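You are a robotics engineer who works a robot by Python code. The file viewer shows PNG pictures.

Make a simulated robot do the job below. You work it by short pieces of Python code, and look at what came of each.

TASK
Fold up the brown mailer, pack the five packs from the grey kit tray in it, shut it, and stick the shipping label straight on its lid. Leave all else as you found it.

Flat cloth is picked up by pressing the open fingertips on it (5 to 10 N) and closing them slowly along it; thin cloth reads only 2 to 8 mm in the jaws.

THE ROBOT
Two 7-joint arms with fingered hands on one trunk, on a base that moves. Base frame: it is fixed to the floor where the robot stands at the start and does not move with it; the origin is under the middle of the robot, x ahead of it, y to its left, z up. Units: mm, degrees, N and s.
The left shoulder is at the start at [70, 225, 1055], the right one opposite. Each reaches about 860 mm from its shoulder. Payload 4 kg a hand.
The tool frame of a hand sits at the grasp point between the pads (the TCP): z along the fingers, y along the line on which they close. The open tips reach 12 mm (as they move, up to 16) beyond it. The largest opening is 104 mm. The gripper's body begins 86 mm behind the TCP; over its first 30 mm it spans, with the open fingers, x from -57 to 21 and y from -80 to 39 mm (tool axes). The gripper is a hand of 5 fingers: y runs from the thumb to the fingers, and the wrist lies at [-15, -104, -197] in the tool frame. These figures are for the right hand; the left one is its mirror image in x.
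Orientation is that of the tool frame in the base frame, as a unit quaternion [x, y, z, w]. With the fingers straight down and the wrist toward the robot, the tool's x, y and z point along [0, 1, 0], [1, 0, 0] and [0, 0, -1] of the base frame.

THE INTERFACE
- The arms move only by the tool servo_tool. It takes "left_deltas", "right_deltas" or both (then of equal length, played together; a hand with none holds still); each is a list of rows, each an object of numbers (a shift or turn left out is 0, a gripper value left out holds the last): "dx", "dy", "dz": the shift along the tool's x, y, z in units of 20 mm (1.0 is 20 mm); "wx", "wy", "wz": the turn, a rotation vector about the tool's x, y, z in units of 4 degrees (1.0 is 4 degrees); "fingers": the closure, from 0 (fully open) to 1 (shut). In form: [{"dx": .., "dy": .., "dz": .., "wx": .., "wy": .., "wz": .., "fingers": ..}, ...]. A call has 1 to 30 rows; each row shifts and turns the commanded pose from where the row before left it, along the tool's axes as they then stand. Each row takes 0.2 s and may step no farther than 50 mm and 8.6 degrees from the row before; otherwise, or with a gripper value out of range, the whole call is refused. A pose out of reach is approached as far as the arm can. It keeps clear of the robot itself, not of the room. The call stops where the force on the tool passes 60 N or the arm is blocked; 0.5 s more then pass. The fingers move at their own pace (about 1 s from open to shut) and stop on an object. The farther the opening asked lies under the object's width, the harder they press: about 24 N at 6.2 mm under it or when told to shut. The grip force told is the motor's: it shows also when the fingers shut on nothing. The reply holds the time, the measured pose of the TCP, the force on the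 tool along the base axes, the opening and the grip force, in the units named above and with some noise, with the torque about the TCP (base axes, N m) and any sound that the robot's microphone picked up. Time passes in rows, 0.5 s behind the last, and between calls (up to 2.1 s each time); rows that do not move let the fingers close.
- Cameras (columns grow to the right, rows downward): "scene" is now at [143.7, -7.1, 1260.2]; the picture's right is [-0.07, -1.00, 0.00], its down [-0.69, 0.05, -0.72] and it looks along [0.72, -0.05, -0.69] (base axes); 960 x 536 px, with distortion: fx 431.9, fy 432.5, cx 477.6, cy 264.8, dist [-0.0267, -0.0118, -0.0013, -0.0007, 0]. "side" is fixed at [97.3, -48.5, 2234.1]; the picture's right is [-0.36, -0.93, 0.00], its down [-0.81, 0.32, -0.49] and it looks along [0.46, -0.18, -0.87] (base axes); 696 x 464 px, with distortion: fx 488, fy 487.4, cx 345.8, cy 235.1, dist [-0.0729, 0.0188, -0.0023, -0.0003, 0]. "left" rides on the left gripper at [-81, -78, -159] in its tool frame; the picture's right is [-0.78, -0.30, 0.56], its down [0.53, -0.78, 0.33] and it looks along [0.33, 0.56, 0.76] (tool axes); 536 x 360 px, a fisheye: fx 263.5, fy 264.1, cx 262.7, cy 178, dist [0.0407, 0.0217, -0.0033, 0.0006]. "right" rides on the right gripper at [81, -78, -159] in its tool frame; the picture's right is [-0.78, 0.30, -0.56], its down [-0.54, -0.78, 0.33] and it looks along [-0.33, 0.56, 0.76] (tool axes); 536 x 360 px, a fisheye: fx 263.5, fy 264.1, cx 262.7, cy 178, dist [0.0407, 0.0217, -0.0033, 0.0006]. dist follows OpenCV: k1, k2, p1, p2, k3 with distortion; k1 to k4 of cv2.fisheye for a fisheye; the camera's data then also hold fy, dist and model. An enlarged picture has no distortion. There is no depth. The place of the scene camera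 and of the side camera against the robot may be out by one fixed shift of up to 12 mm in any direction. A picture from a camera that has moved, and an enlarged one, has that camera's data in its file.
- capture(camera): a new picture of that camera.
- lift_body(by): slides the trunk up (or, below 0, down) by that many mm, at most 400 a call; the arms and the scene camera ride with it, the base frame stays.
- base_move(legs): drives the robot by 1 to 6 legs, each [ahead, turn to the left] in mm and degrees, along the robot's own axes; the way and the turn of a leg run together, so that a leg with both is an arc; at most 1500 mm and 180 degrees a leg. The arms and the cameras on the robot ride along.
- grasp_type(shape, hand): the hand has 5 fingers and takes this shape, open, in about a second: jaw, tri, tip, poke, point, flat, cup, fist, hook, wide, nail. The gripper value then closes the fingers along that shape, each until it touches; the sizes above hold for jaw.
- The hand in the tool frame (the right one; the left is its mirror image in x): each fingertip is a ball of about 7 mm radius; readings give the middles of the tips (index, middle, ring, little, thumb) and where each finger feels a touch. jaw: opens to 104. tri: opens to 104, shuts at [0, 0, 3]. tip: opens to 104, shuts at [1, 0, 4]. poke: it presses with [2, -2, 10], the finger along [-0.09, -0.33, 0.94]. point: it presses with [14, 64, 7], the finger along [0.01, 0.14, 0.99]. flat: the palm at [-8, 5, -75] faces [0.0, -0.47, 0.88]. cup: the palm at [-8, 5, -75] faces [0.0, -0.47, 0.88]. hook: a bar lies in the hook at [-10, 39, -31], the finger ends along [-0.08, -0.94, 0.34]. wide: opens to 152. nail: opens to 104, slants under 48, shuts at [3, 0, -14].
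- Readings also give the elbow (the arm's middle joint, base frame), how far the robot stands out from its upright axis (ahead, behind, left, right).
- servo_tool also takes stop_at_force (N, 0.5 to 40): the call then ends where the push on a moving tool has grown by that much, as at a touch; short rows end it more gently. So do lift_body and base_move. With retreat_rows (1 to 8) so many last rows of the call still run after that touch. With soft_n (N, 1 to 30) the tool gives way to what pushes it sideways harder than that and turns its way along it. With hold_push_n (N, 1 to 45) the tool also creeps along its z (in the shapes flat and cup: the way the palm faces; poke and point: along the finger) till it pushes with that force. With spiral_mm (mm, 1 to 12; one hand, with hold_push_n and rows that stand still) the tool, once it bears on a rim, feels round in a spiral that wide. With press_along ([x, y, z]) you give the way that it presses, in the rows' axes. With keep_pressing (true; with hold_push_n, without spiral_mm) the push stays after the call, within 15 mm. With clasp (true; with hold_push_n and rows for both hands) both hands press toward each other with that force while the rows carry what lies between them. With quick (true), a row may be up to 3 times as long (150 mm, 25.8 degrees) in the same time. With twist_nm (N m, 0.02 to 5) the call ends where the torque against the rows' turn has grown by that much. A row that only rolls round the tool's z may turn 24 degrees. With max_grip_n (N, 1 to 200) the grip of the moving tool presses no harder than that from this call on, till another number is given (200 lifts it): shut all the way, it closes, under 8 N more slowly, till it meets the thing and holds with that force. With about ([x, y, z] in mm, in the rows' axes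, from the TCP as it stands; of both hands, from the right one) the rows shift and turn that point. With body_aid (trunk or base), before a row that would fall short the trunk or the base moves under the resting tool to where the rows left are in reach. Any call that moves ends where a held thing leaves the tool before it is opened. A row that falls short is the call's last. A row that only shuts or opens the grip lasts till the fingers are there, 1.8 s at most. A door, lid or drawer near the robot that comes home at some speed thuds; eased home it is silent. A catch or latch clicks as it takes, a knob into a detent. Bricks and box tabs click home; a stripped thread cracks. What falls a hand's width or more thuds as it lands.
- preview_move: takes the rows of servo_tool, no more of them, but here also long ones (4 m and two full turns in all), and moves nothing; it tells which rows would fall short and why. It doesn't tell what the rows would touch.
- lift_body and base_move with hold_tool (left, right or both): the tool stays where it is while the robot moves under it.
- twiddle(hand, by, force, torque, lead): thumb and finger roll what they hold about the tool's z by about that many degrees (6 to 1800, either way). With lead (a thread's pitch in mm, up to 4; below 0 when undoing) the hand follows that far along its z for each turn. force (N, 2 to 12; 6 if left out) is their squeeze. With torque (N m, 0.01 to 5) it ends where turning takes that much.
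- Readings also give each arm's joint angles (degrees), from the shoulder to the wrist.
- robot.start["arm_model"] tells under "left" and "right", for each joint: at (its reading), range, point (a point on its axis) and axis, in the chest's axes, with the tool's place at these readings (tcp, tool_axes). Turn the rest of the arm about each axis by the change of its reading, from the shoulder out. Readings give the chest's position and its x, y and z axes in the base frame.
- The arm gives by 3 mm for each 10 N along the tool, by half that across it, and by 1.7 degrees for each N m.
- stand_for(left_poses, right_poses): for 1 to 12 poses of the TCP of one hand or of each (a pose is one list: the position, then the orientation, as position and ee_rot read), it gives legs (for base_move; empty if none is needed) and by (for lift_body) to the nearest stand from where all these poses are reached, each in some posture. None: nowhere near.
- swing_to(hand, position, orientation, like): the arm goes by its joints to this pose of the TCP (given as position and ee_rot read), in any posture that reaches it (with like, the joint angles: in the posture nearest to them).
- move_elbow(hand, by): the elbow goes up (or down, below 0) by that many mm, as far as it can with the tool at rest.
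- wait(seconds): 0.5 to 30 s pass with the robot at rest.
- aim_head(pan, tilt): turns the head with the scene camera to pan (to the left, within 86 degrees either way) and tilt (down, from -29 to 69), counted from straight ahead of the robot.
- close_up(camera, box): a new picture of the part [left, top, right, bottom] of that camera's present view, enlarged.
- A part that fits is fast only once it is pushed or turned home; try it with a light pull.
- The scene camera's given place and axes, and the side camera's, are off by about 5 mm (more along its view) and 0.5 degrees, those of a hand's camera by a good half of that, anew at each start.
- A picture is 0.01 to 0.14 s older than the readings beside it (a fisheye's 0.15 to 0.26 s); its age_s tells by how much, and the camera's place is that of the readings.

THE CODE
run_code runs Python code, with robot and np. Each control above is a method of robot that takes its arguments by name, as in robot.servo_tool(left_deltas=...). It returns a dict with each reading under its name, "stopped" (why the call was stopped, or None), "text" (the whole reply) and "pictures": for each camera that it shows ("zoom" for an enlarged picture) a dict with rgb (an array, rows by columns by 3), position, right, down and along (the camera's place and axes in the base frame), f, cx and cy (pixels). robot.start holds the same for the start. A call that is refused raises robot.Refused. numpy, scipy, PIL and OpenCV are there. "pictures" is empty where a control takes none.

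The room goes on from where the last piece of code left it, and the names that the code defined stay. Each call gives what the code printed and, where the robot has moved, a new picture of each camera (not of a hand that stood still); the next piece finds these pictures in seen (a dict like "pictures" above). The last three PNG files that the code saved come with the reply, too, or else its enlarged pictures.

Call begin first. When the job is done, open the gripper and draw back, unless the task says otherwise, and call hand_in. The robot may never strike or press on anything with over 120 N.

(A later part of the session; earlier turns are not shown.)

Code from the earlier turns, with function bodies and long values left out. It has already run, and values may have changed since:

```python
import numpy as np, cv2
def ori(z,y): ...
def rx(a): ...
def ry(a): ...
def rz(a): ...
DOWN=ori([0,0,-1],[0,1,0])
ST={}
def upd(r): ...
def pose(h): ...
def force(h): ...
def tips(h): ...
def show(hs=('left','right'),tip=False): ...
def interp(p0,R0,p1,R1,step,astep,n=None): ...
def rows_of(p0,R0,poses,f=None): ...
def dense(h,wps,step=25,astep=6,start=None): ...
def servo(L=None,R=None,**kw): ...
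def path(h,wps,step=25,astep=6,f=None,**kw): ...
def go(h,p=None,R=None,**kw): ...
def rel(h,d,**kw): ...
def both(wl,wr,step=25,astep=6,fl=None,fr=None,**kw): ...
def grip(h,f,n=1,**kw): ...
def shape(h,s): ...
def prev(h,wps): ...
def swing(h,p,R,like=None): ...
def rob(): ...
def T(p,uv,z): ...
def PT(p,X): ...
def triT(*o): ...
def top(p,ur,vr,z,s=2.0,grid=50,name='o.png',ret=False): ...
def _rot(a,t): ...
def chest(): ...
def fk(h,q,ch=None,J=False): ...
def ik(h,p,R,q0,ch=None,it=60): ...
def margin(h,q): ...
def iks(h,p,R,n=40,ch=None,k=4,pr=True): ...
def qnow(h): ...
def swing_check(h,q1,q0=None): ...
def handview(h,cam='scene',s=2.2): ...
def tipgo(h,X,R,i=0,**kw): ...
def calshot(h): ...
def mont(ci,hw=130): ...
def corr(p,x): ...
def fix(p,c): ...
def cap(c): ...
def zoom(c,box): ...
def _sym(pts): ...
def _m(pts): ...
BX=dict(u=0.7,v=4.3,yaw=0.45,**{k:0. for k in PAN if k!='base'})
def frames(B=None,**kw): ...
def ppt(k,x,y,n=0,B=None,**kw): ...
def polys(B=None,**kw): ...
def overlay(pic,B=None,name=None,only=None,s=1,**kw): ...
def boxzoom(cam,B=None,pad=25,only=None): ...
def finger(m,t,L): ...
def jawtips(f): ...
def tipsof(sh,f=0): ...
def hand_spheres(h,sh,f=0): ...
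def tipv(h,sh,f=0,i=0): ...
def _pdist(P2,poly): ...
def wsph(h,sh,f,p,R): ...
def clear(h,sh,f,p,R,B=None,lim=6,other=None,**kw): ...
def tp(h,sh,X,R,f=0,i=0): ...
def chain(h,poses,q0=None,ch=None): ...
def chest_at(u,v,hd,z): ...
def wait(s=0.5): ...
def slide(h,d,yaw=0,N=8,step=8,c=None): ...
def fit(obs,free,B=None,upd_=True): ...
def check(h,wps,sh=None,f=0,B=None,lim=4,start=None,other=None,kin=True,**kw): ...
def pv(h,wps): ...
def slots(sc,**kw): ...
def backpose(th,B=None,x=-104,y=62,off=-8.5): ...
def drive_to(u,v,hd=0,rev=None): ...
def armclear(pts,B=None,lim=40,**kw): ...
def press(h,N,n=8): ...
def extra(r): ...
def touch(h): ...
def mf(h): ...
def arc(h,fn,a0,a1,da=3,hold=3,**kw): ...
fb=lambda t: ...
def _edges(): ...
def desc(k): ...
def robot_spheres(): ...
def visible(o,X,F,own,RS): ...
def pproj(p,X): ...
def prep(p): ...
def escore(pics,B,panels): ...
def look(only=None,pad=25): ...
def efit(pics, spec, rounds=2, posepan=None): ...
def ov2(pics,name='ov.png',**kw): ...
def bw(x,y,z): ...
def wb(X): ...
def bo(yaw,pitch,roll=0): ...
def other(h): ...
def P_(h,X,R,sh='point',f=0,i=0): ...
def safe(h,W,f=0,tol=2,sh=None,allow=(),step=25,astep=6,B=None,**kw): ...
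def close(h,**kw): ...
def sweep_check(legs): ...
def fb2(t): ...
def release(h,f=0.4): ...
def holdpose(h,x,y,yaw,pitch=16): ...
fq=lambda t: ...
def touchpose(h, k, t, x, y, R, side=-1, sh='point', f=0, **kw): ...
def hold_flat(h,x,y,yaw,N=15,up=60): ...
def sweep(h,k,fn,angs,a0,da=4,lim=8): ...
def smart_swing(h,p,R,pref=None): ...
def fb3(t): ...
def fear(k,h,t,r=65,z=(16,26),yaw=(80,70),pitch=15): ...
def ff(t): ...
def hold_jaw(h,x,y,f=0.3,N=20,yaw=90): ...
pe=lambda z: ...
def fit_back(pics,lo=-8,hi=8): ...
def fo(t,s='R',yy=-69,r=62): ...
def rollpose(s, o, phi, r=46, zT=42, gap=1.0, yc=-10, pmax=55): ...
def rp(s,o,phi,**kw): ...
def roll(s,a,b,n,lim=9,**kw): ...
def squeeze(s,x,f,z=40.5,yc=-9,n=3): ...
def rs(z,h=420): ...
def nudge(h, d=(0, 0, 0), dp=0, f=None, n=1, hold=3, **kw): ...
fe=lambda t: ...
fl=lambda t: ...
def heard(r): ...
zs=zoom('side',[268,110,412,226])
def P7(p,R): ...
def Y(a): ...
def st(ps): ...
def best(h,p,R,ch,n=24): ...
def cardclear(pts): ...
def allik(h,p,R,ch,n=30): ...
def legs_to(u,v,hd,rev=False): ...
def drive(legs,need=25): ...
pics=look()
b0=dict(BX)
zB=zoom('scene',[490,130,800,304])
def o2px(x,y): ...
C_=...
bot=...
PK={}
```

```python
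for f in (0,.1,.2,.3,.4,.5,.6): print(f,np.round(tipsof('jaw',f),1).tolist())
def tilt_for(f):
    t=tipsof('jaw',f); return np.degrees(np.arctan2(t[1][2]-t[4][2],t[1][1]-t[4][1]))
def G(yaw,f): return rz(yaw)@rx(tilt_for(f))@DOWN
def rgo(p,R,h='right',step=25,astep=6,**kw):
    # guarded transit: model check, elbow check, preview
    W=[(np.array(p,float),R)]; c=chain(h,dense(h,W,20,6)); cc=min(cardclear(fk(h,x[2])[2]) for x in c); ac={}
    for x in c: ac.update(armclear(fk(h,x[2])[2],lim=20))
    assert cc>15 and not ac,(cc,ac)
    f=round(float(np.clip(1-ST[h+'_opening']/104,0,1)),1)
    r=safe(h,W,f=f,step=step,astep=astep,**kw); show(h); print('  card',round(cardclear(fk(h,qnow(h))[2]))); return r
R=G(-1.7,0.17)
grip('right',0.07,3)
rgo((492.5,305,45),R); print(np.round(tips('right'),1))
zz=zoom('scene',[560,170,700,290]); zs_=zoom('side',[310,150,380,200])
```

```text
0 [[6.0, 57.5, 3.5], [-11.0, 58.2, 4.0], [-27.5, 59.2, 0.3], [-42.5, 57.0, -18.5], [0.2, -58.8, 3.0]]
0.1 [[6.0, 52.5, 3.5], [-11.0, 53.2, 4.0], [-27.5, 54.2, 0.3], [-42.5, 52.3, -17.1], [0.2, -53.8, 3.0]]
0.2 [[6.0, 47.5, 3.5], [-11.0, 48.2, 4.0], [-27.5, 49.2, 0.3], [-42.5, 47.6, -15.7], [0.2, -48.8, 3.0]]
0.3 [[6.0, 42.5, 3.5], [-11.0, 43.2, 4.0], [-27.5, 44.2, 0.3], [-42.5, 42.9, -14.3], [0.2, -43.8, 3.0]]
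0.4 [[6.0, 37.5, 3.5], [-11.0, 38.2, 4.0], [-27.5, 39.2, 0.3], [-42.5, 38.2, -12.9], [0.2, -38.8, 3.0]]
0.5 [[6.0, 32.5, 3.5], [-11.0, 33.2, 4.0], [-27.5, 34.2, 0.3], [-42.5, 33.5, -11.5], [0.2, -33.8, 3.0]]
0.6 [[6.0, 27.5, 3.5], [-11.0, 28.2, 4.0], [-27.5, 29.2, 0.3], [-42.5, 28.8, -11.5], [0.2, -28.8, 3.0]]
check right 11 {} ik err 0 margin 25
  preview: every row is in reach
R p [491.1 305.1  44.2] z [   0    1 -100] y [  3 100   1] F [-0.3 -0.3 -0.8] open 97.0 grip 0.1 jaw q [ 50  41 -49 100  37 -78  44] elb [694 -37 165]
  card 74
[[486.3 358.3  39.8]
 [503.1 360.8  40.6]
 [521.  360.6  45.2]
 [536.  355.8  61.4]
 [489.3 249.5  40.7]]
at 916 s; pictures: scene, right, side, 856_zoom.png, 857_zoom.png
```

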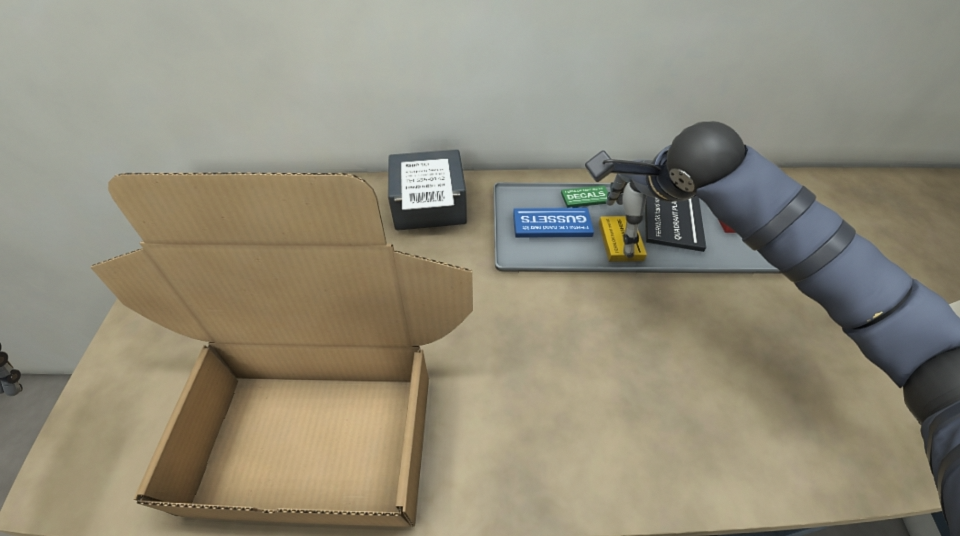

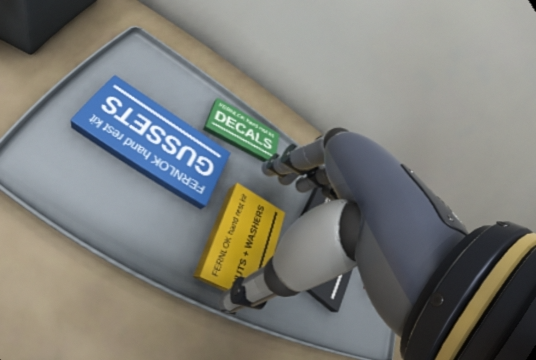

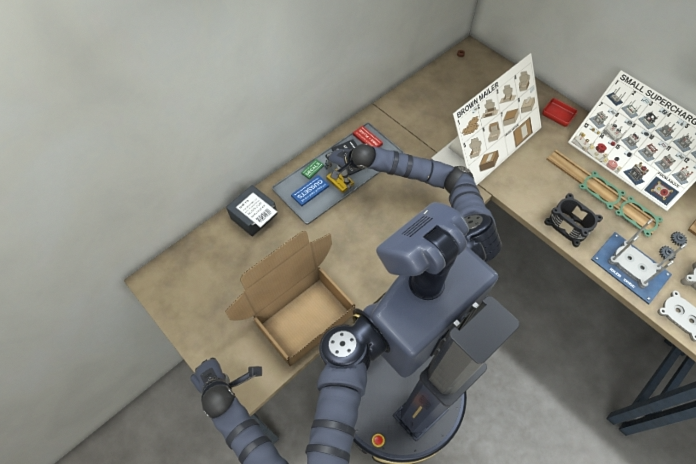

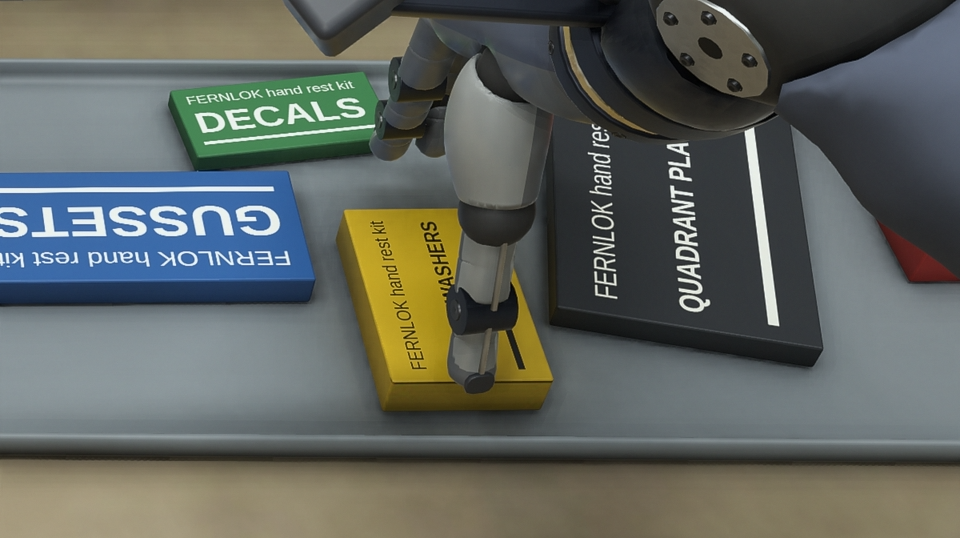

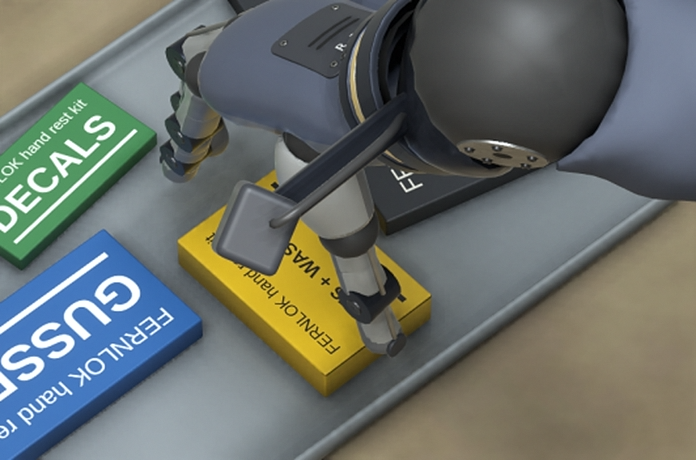

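```python
print(pproj(zz,tips('right')[[4,0]]),pproj(zs_,tips('right')[[4,0]]))
print(triT((zz,(473,366)),(zs_,(380,331))))
rel('right',[1.5,0,-14],step=7)
r=rel('right',[0,0,-12.5],step=2.5,stop_at_force=1.5); show('right'); print(np.round(tips('right'),1),touch('right'))
```

```text
[[469.6 361.2]
 [386.9 141.4]] [[380.3 331.9]
 [180.  165.6]]
(array([492.7, 253.1,  34.2]), [0.2, 0.2])
STOPPED: stopped in row 5 (right hand): the force on the tool changed by as much as was asked; the commanded pose now lies on the row's line, as far along as the tool got
R p [493.  303.4  22.3] z [   0    1 -100] y [  3 100   1] F [0.6 0.5 0.4] open 97.1 grip 0.1 jaw q [ 48  41 -49  99  35 -75  44] elb [695 -42 156]
[[488.2 356.6  17.8]
 [505.  359.   18.6]
 [522.9 358.9  23.2]
 [537.9 354.1  39.3]
 [491.2 247.8  18.9]] -
at 919 s; pictures: scene, right, side
```

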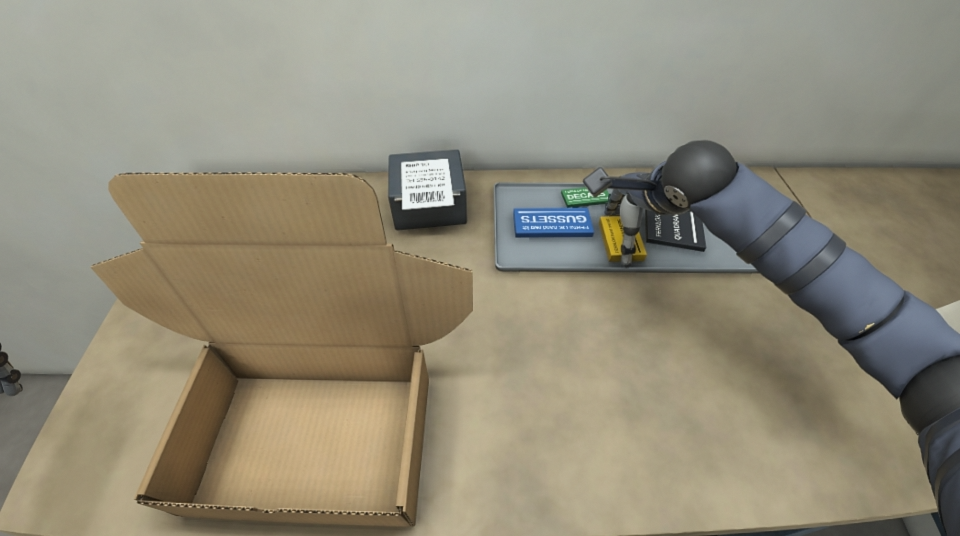

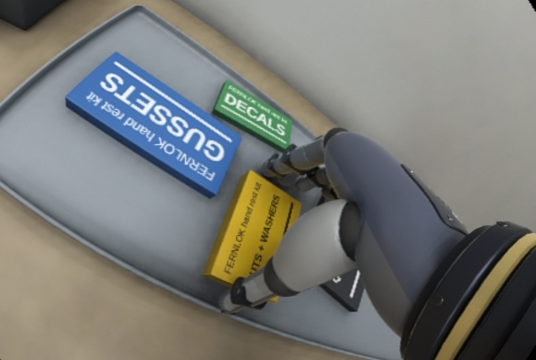

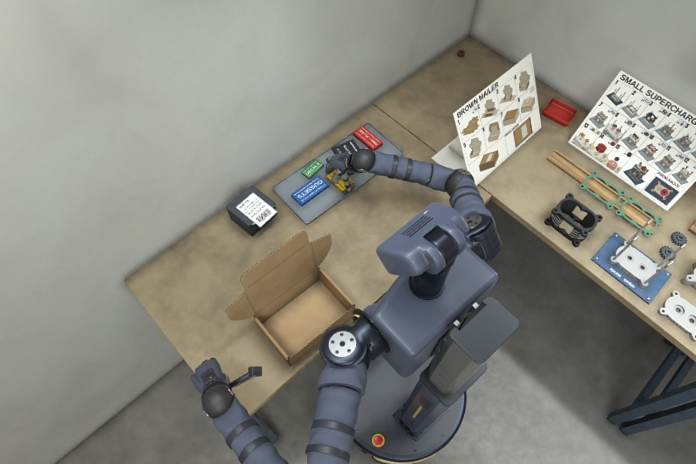

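```python
wait(0.6); print(mf('right'),touch('right'))
zz=zoom('scene',[590,220,670,280]); zr=zoom('right',[170,130,350,330])
```

```text
[0.2 0.2 0.6] [-, -, -, -, [3.9, -62.9, 8.4]]
at 919 s; pictures: scene, side, 863_zoom.png, 864_zoom.png
```

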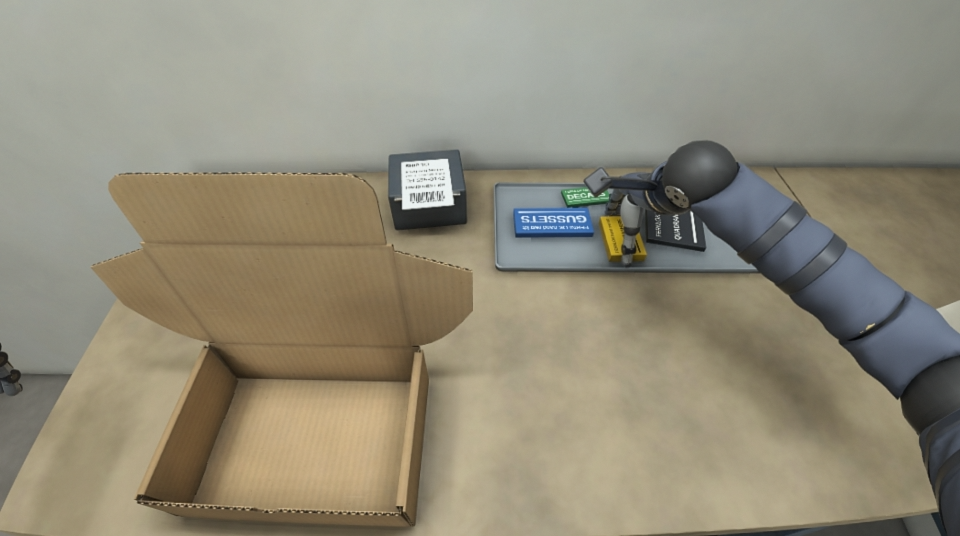

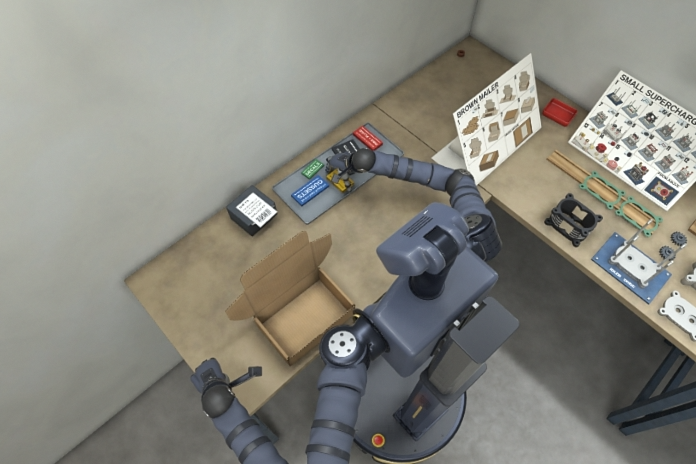

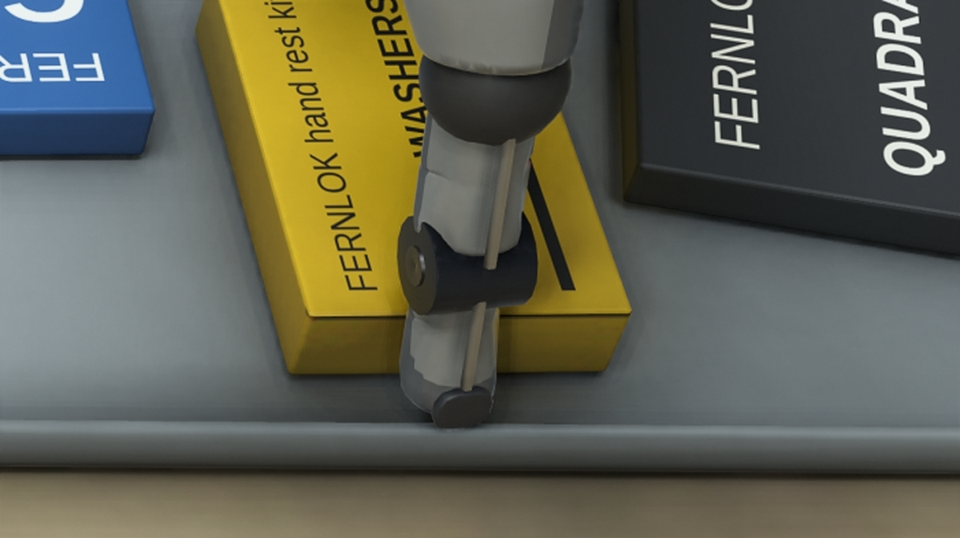

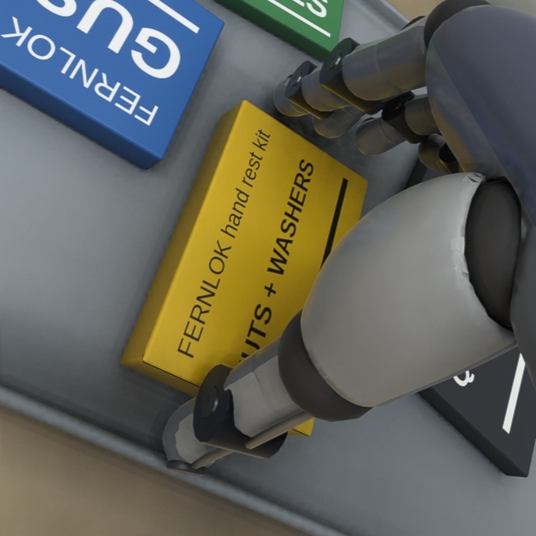

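```python
rel('right',[0,4,0],step=2)
r=rel('right',[0,0.5,-4],step=2,stop_at_force=2); print(np.round(tips('right'),1),touch('right'))
def shut(h,f0,N=12):
    return servo(**{h[0].upper():[{'fingers':float(min(1,f0+d))} for d in (0.04,0.08,0.12,0.17,0.24)]+[{'fingers':1.0}]+[{}]*2},max_grip_n=N)
shut('right',0.07); show('right'); print(touch('right'),mf('right'))
zg=pose('right')[0][2]
rel('right',[0,0,10],step=3); wait(0.6); print(mf('right'),touch('right'),ST['right_opening'])
rel('right',[0,0,40],step=10); show('right'); zr=zoom('right',[150,100,380,340])
```

```text
[[487.8 364.5  12.7]
 [504.6 366.9  13.5]
 [522.5 366.8  18.1]
 [537.5 362.   34.2]
 [490.9 253.8  13.9]] [-, -, -, -, [1.0, -46.9, -3.8]]
R p [492.4 311.7  17.4] z [   0    1 -100] y [  3 100   1] F [-0.1  0.5  0. ] open 92.6 grip 11.8 jaw q [ 48  40 -50  97  35 -74  43] elb [694 -39 156]
[[6.3, 44.1, -1.9], [-10.5, 44.7, 3.4], [-27.5, 43.7, 0.2], -, [0.2, -41.2, -2.4]] [ 0.1 -0.   0.3]
[ 0.   0.1 -1. ] [[5.7, 44.0, -2.8], [-10.4, 43.7, 4.2], [-28.2, 43.2, -0.3], -, [0.3, -40.5, 2.0]] 86.6
R p [492.9 310.   70.1] z [   0    1 -100] y [  3 100   1] F [ 0.6 -0.4 -1. ] open 85.3 grip 12.0 jaw q [ 53  40 -47 100  39 -81  42] elb [690 -28 174]
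at 927 s; pictures: scene, right, side, 872_zoom.png
```

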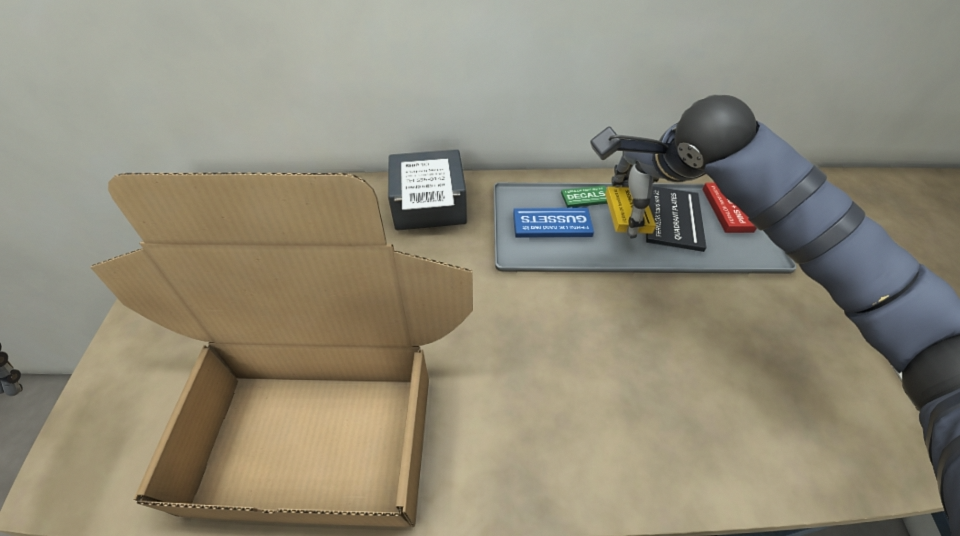

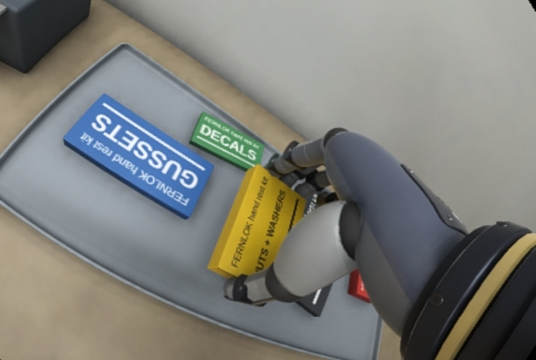

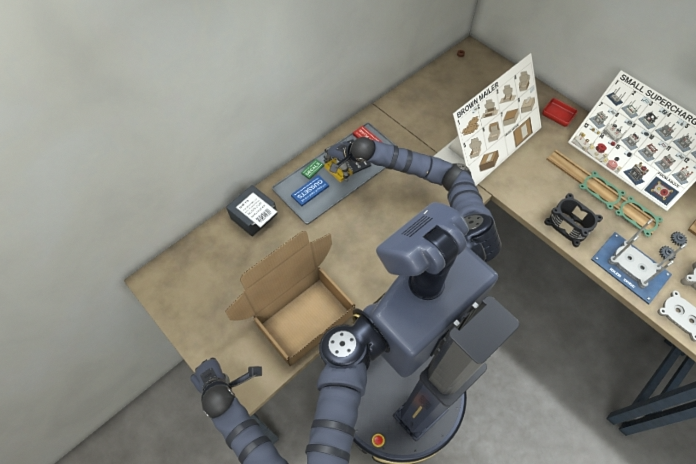

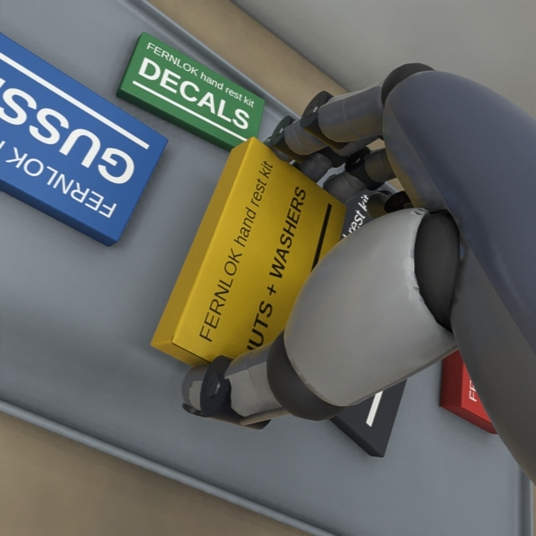

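```python
R=pose('right')[1]
rgo((440,290,150),R)
drive([[-200,0]])
show('right')
Rp=G(BX['yaw'],0.17)
for W in ([(np.array([400,-20,150.]),Rp),(bw(55,-3,130),Rp),(bw(55,-3,16),Rp)],[(np.array([400,-20,150.]),Rp),(bw(-45,-3,130),Rp),(bw(-45,-3,16),Rp)]):
    check('right',W,f=0.1,lim=30); pv('right',W); c=chain('right',dense('right',W,20,6)); print(np.round(c[-1][2]),np.round(c[-1][3]),armclear(fk('right',c[-1][2])[2]))
```

```text
check right 10 {} ik err 0 margin 19
  preview: every row is in reach
R p [441.4 289.4 151.5] z [   0    1 -100] y [  3 100   1] F [ 0.2 -0.7 -1.2] open 85.6 grip 12.0 jaw q [ 61  34 -46 105  41 -96  47] elb [667  11 198]
  card 93
sweep (91, 'card')
robot [ 250.8 -499.1   -1.9]
R p [434.1  90.  150.8] z [   0    1 -100] y [  3 100   1] F [ 0.1  0.2 -0.9] open 86.1 grip 11.9 jaw q [ 61  34 -46 105  41 -96  47] elb [ 661 -191  200]
check right 52 {'dR': ('middle2', 20.1, 27), 'lid': ('middle1', 23.3, 49), 'front': ('thumbtip', 15.5, 51), 'eBR': ('little1', 14.2, 50), 'sR': ('little1', 12.1, 51), 'iR': ('little1', 11.9, 51), 'back': ('middle2', 17.3, 51), 'oR': ('little1', 18.6, 51), 'base': ('thumbtip', 3.5, 51), 'table': ('thumbtip', 5.5, 51), 'eFR': ('palm', 29.2, 51)} ik err 0 margin 0
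  preview: every row is in reach
[  57.   -4.  -77.   91.   19. -100.   80.] [ 441. -156.  148.] {}
check right 62 {'dR': ('middle2', 20.3, 27), 'lid': ('middle1', 23.3, 59), 'front': ('thumbtip', 15.5, 61), 'back': ('middle2', 17.3, 61), 'base': ('thumbtip', 3.5, 61), 'table': ('thumbtip', 5.5, 61)} ik err 0 margin 0
  preview: every row is in reach
[ 65. -21. -83.  67.  24. -92.  84.] [ 346. -160.  194.] {}
at 930 s; pictures: scene, right, left, side
```

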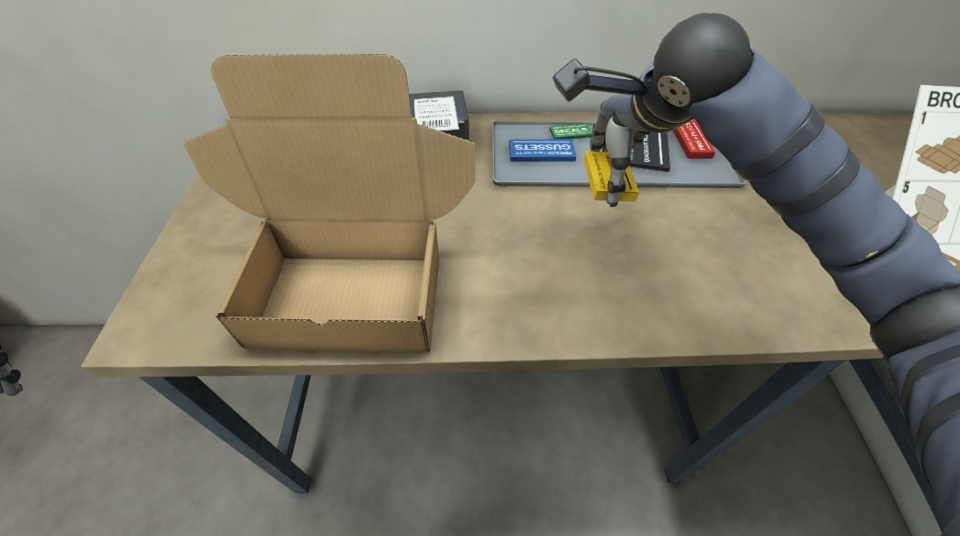

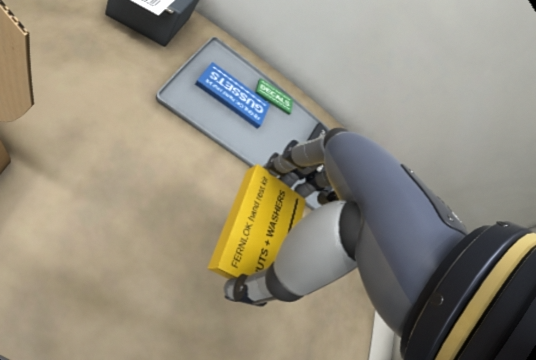

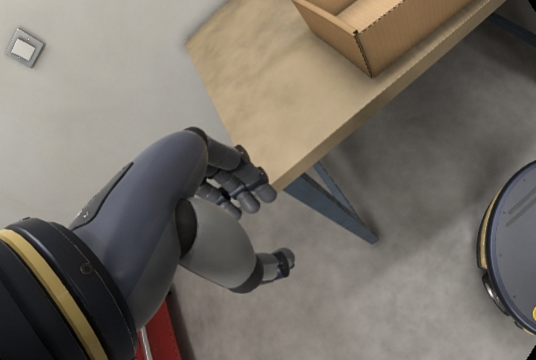

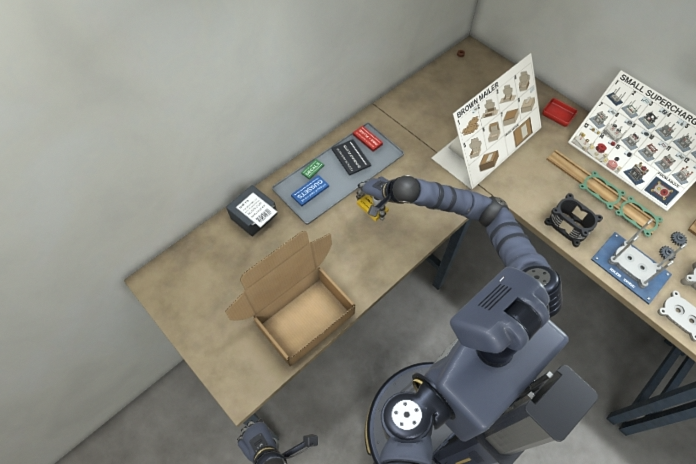

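```python
r=upd(robot.move_elbow(hand='right',by=70)); extra(r); show('right')
rgo((400,-35,150),Rp); rgo(bw(60,-25,130),Rp); rgo(bw(60,-1,105),Rp)
pics=look(); efit(pics,{'pose':4})
```

```text
R p [434.2  89.4 151.2] z [   0    1 -100] y [  3 100   1] F [-0.2 -0.5 -1.1] open 86.1 grip 12.1 jaw q [ 75  42 -66 105  50 -86  57] elb [ 691 -194  261]
check right 13 {} ik err 0 margin 13
  preview: every row is in reach
R p [400.8 -37.  149.5] z [   0    1 -100] y [  4 100   1] F [-0.3  0.1 -0.9] open 85.8 grip 12.1 jaw q [  73   44  -66  131   51 -100   75] elb [ 702 -204  255]
  card 210
check right 27 {} ik err 0 margin 6
  preview: every row is in reach
R p [134.  -30.5 127.6] z [   0    1 -100] y [  4 100   1] F [ 1.   1.1 -1.2] open 86.6 grip 11.9 jaw q [ 89  -2 -88  98  52 -98  98] elb [ 453 -109  317]
  card 343
check right 4 {} ik err 0 margin 18
  preview: every row is in reach
R p [134.4  -6.4 107.1] z [   0    2 -100] y [  4 100   2] F [-0.8 -0.2 -1.3] open 86.8 grip 11.9 jaw q [ 87  -2 -90  94  49 -94  96] elb [ 458 -107  301]
  card 340
{'u': 75.5, 'v': -2.6, 'yaw': -2.1, 'back': 82.5, 'front': 88.5, 'eBL': 90.0, 'eBR': 90.0, 'eFR': 90.0, 'eFL': 90.0, 'lid': 3.0, 'dL': 6.5, 'dR': 8.0, 'tuck': 3.0, 'oL': 90.0, 'sL': 90.0, 'iL': 90.0, 'oR': 88.5, 'sR': 90.0, 'iR': 90.0}
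at 937 s; pictures: scene, right, side, 888_zoom.png, 890_zoom.png
```

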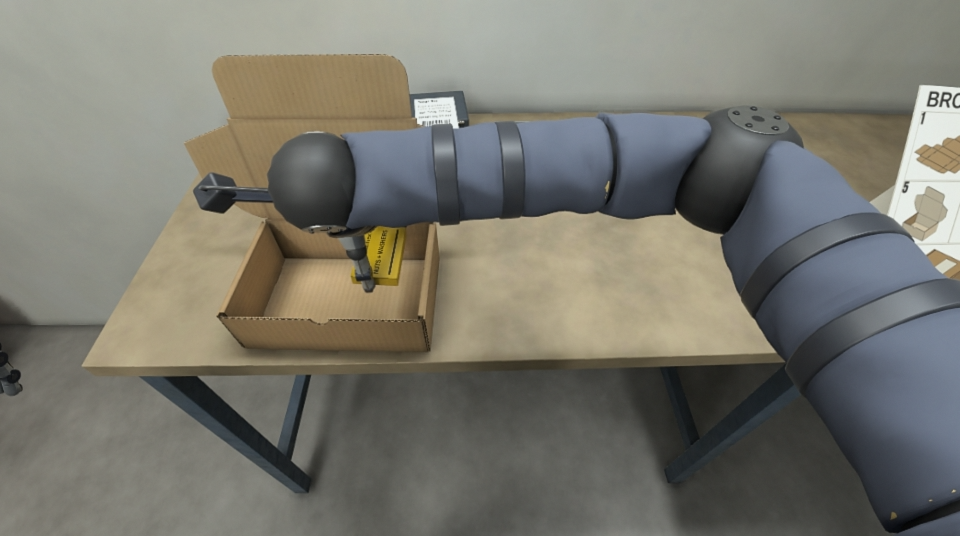

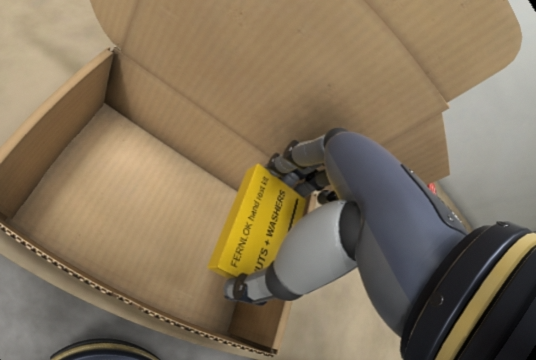

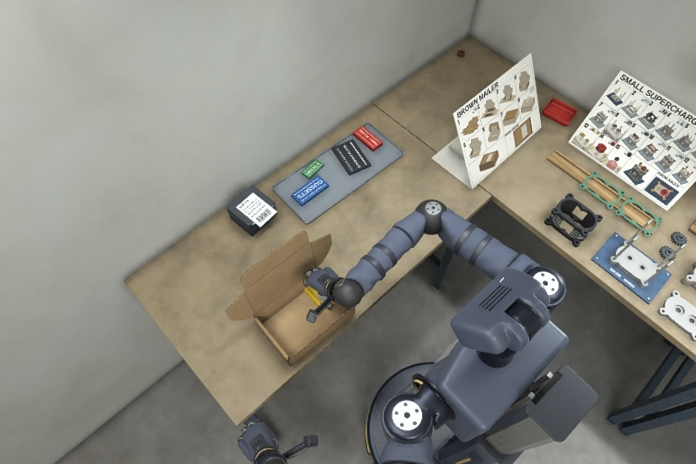

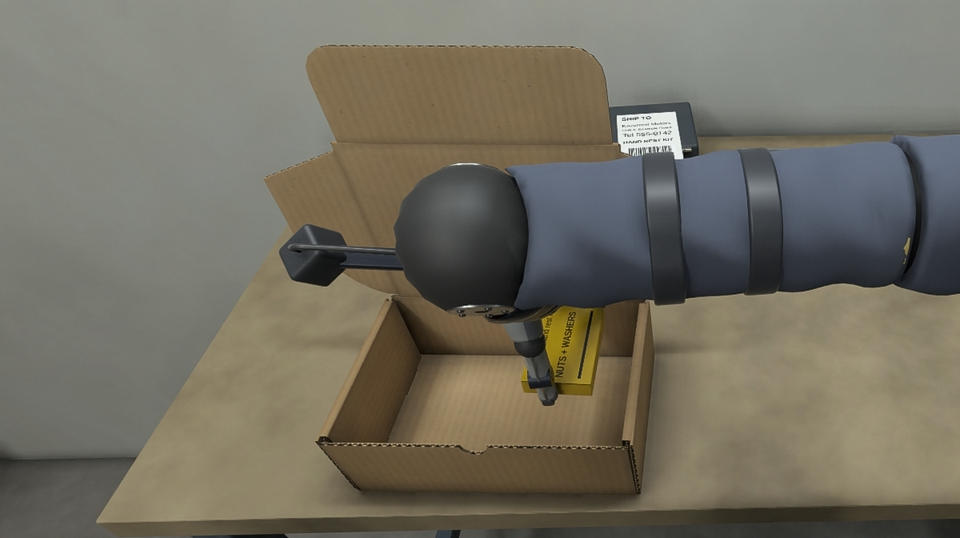

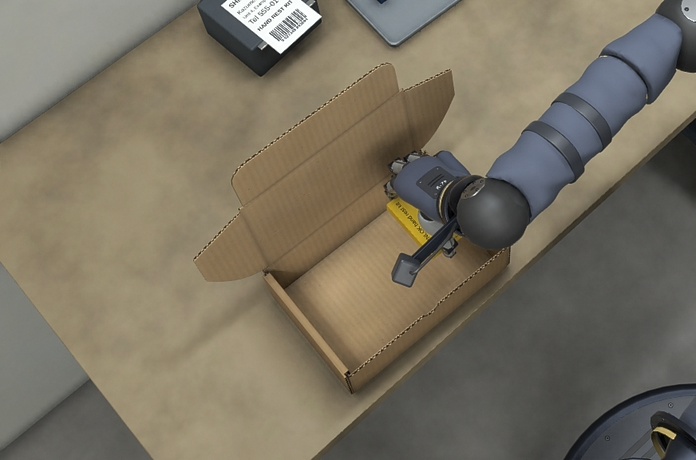

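```python
def place(x,y,z,R,fo):
    r=go('right',bw(x,y,z+14),R,step=8,stop_at_force=3)
    if r['stopped']: show('right'); print(touch('right')); raise RuntimeError('early')
    r=rel('right',[0,0,-22],step=2.5,stop_at_force=2.2); print('down at',wb(pose('right')[0]).round(1),force('right'))
    assert r['stopped']
    servo(R=[{'fingers':fo}]+[{}]*3); print('open',ST['right_opening'],mf('right'),touch('right'))
    rel('right',[0,0,14],step=5); go('right',bw(x,y,112),step=16)
place(60,-1,15,Rp,0.07)
rgo(bw(60,-30,135),Rp); rgo((400,-30,150),Rp)
zz=zoom('scene',[200,200,460,360])
```

```text
STOPPED: stopped in row 8 (right hand): the force on the tool changed by as much as was asked; the commanded pose now lies on the row's line, as far along as the tool got
down at [60.3  0.2 17.1] [0.7 0.7 0.2]
open 96.8 [0.1 0.2 0.2] [[7.1, 43.0, -3.5], -, -, -, -]
check right 4 {} ik err 0 margin 16
  preview: every row is in reach
R p [133.4 -33.9 133.2] z [   0    1 -100] y [  4 100   1] F [-0.4 -0.2  0.4] open 95.8 grip 0.1 jaw q [ 91  -2 -90  99  54 -98 100] elb [ 453 -108  326]
  card 344
check right 27 {} ik err 0 margin 14
  preview: every row is in reach
R p [402.4 -31.  150.5] z [   0    1 -100] y [  4 100   1] F [ 0.3 -0.2 -0.7] open 95.8 grip 0.0 jaw q [ 92  48 -86 130  57 -88  83] elb [ 713 -209  330]
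  card 230
at 950 s; pictures: scene, right, side, 901_zoom.png
```

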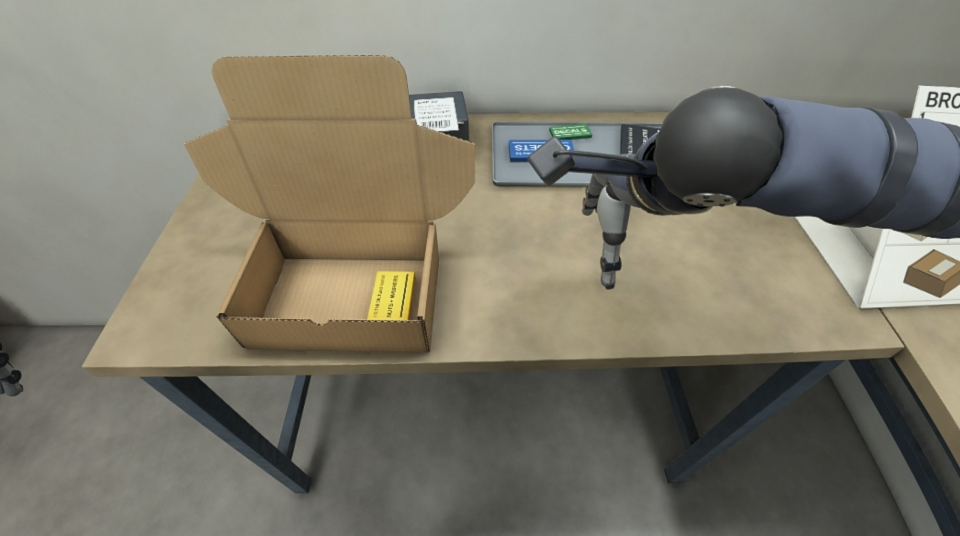

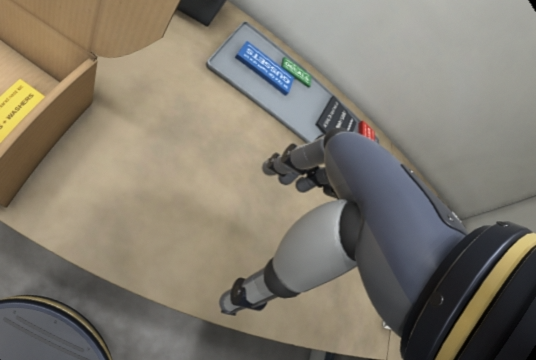

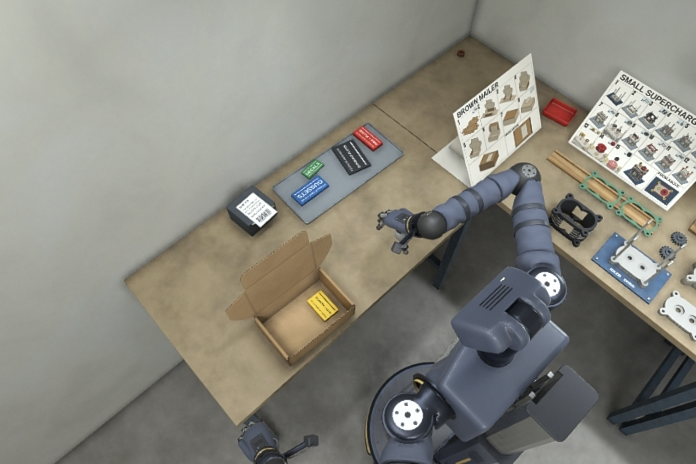

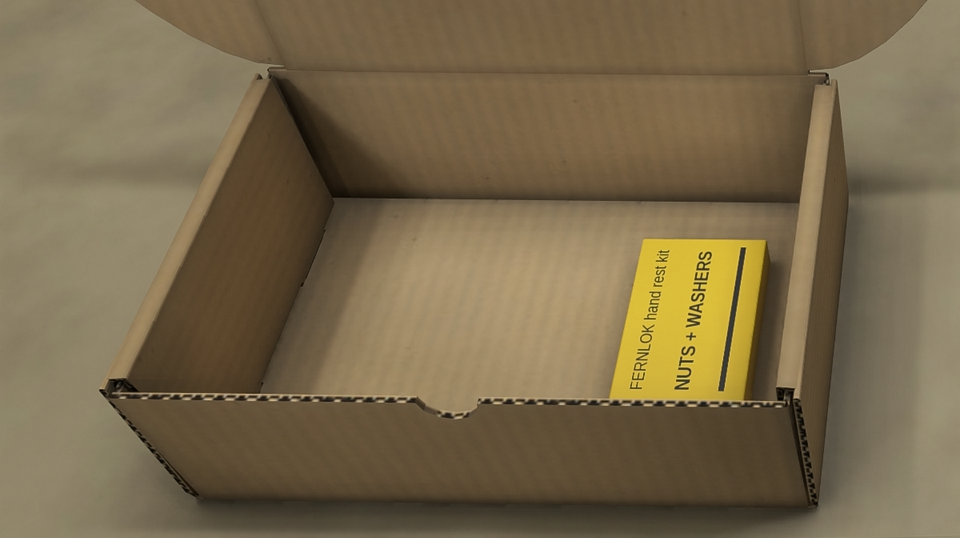

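```python
print(wb(T(zz,(643,239),16.5)),wb(T(zz,(767,239),16.5)))
rgo((480,100,130),G(20,0.1))
drive([[205,0],[0,9]])
show('right')
for yaw in (75.6,-104.4):
    R=G(yaw,0.13); p=PK['black']['c']*[1,1,0]+R@[3,0,0]
    W=[(np.array([480,300,110.]),G((yaw+25)/2,0.1)),(p+[0,0,80],R),(p+[0,0,14],R)]
    pv('right',W); c=chain('right',dense('right',W,20,6)); print(yaw,round(max(x[0] for x in c)),round(min(x[1] for x in c)),np.round(c[-1][2]),np.round(c[-1][3]),min(cardclear(fk('right',x[2])[2]) for x in c))
```

```text
[37.5 43.5 16.5] [92.8 44.1 16.5]
check right 16 {} ik err 0 margin 16
  preview: every row is in reach
R p [479.1 102.3 126.2] z [   0    1 -100] y [-35  94   1] F [-0.1  0.1 -0.1] open 95.8 grip 0.0 jaw q [ 88  52 -87  99  72 -58  29] elb [ 732 -225  315]
  card 197
sweep (17, 'card')
Traceback (most recent call last):
  File "code119", line 3, in <module>
    drive([[205,0],[0,9]])
    ~~~~~^^^^^^^^^^^^^^^^^
  File "code109", line 2, in drive
    assert sweep_check(legs)>=need
           ^^^^^^^^^^^^^^^^^^^^^^^
AssertionError
at 953 s; pictures: scene, right, side
```

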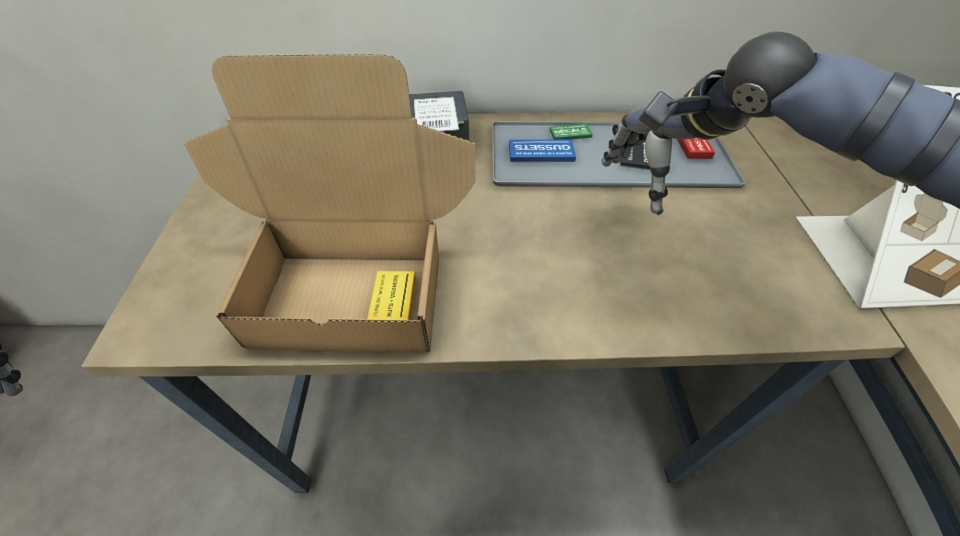

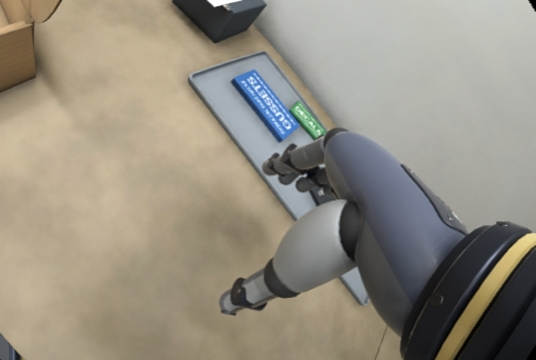

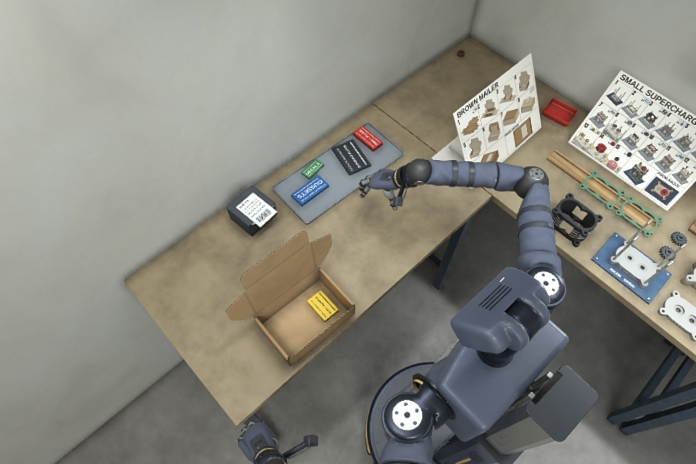

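```python
rgo((470,190,120),G(15,0.1))
drive([[205,0],[0,9]])
show('right')
for yaw in (75.6,-104.4):
    R=G(yaw,0.13); p=PK['black']['c']*[1,1,0]+R@[3,0,0]
    W=[(np.array([470,380,110.]),G((yaw+25)/2,0.1)),(p+[0,0,80],R),(p+[0,0,14],R)]
    pv('right',W); c=chain('right',dense('right',W,20,6)); print(yaw,round(max(x[0] for x in c)),round(min(x[1] for x in c)),np.round(c[-1][2]),np.round(c[-1][3]),min(cardclear(fk('right',x[2])[2]) for x in c))
```

```text
check right 9 {} ik err 0 margin 48
  preview: every row is in reach
R p [469.6 189.6 121. ] z [   0    0 -100] y [-26  97   0] F [ 0.9 -1.  -0.2] open 95.8 grip 0.1 jaw q [ 89  38 -88  75  75 -57  24] elb [ 673 -175  314]
  card 188
sweep (23, 'wall')
Traceback (most recent call last):
  File "code120", line 2, in <module>
    drive([[205,0],[0,9]])
    ~~~~~^^^^^^^^^^^^^^^^^
  File "code109", line 2, in drive
    assert sweep_check(legs)>=need
           ^^^^^^^^^^^^^^^^^^^^^^^
AssertionError
at 954 s; pictures: scene, right, side
```

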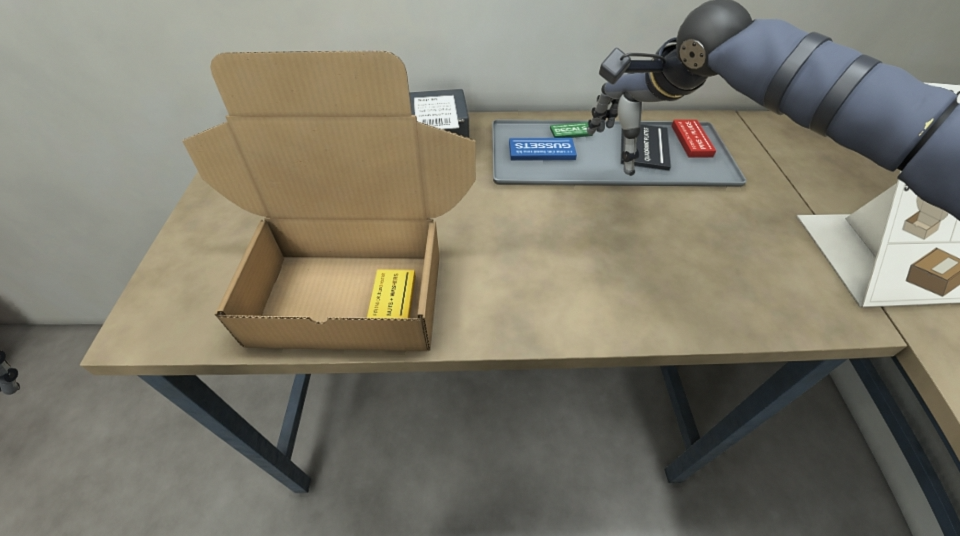

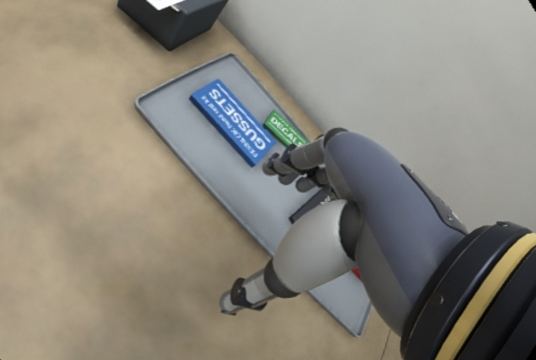

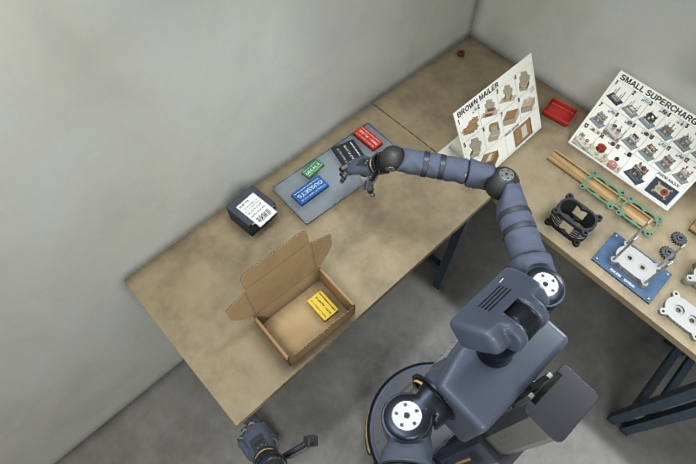

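```python
def after(legs):
    u,v,hd=rob(); c=np.array([u,v,0.])
    for d,t in legs:
        for i in range(20): hd+=t/20; c=c+rz(hd)@[0,d/20,0]
    return c,hd
def pre(legs,p,R):
    c,hd=after(legs); u,v,h0=rob(); Q=rz(h0-hd); return np.array([u,v,0])+Q@(np.array(p,float)-c),Q@R
legs=[[0,8],[210,0]]; c,hd=after(legs); print(c,hd)
ch=chest_at(c[0],c[1],hd,chest()[0][2])
for yaw in (75.6,-104.4):
    R=G(yaw,0.13); p=PK['black']['c']*[1,1,0]+R@[3,0,0]
    pp,RR=pre(legs,p+[0,0,90],R)
    q=chain('right',dense('right',[(pp,RR)],20,6))[-1]
    c2=chain('right',interp(p+[0,0,90],R,p+[0,0,14],R,20,6),q0=q[2],ch=ch)
    print(yaw,pp.round(),round(q[0]),round(q[1]),np.round(q[2]),[(round(x[0]),round(x[1]),round(cardclear(fk('right',x[2],ch)[2]))) for x in c2],c2[-1][3].round())
```

```text
[ 228.5 -290.3    0. ] 6.1
75.6 [708.  84.  90.] 0 32 [ 79.  55. -74.  49. 117. -83. -79.] [(0, 34, 74), (0, 36, 76), (0, 37, 78), (0, 38, 82)] [673.  33. 253.]
-104.4 [710.  90.  90.] 0 4 [  87.   41.  -90.   62.   60. -111.  126.] [(0, 6, 142), (0, 7, 144), (0, 9, 147), (0, 11, 151)] [609.  86. 270.]
at 954 s; pictures: none, as the robot has not moved
```

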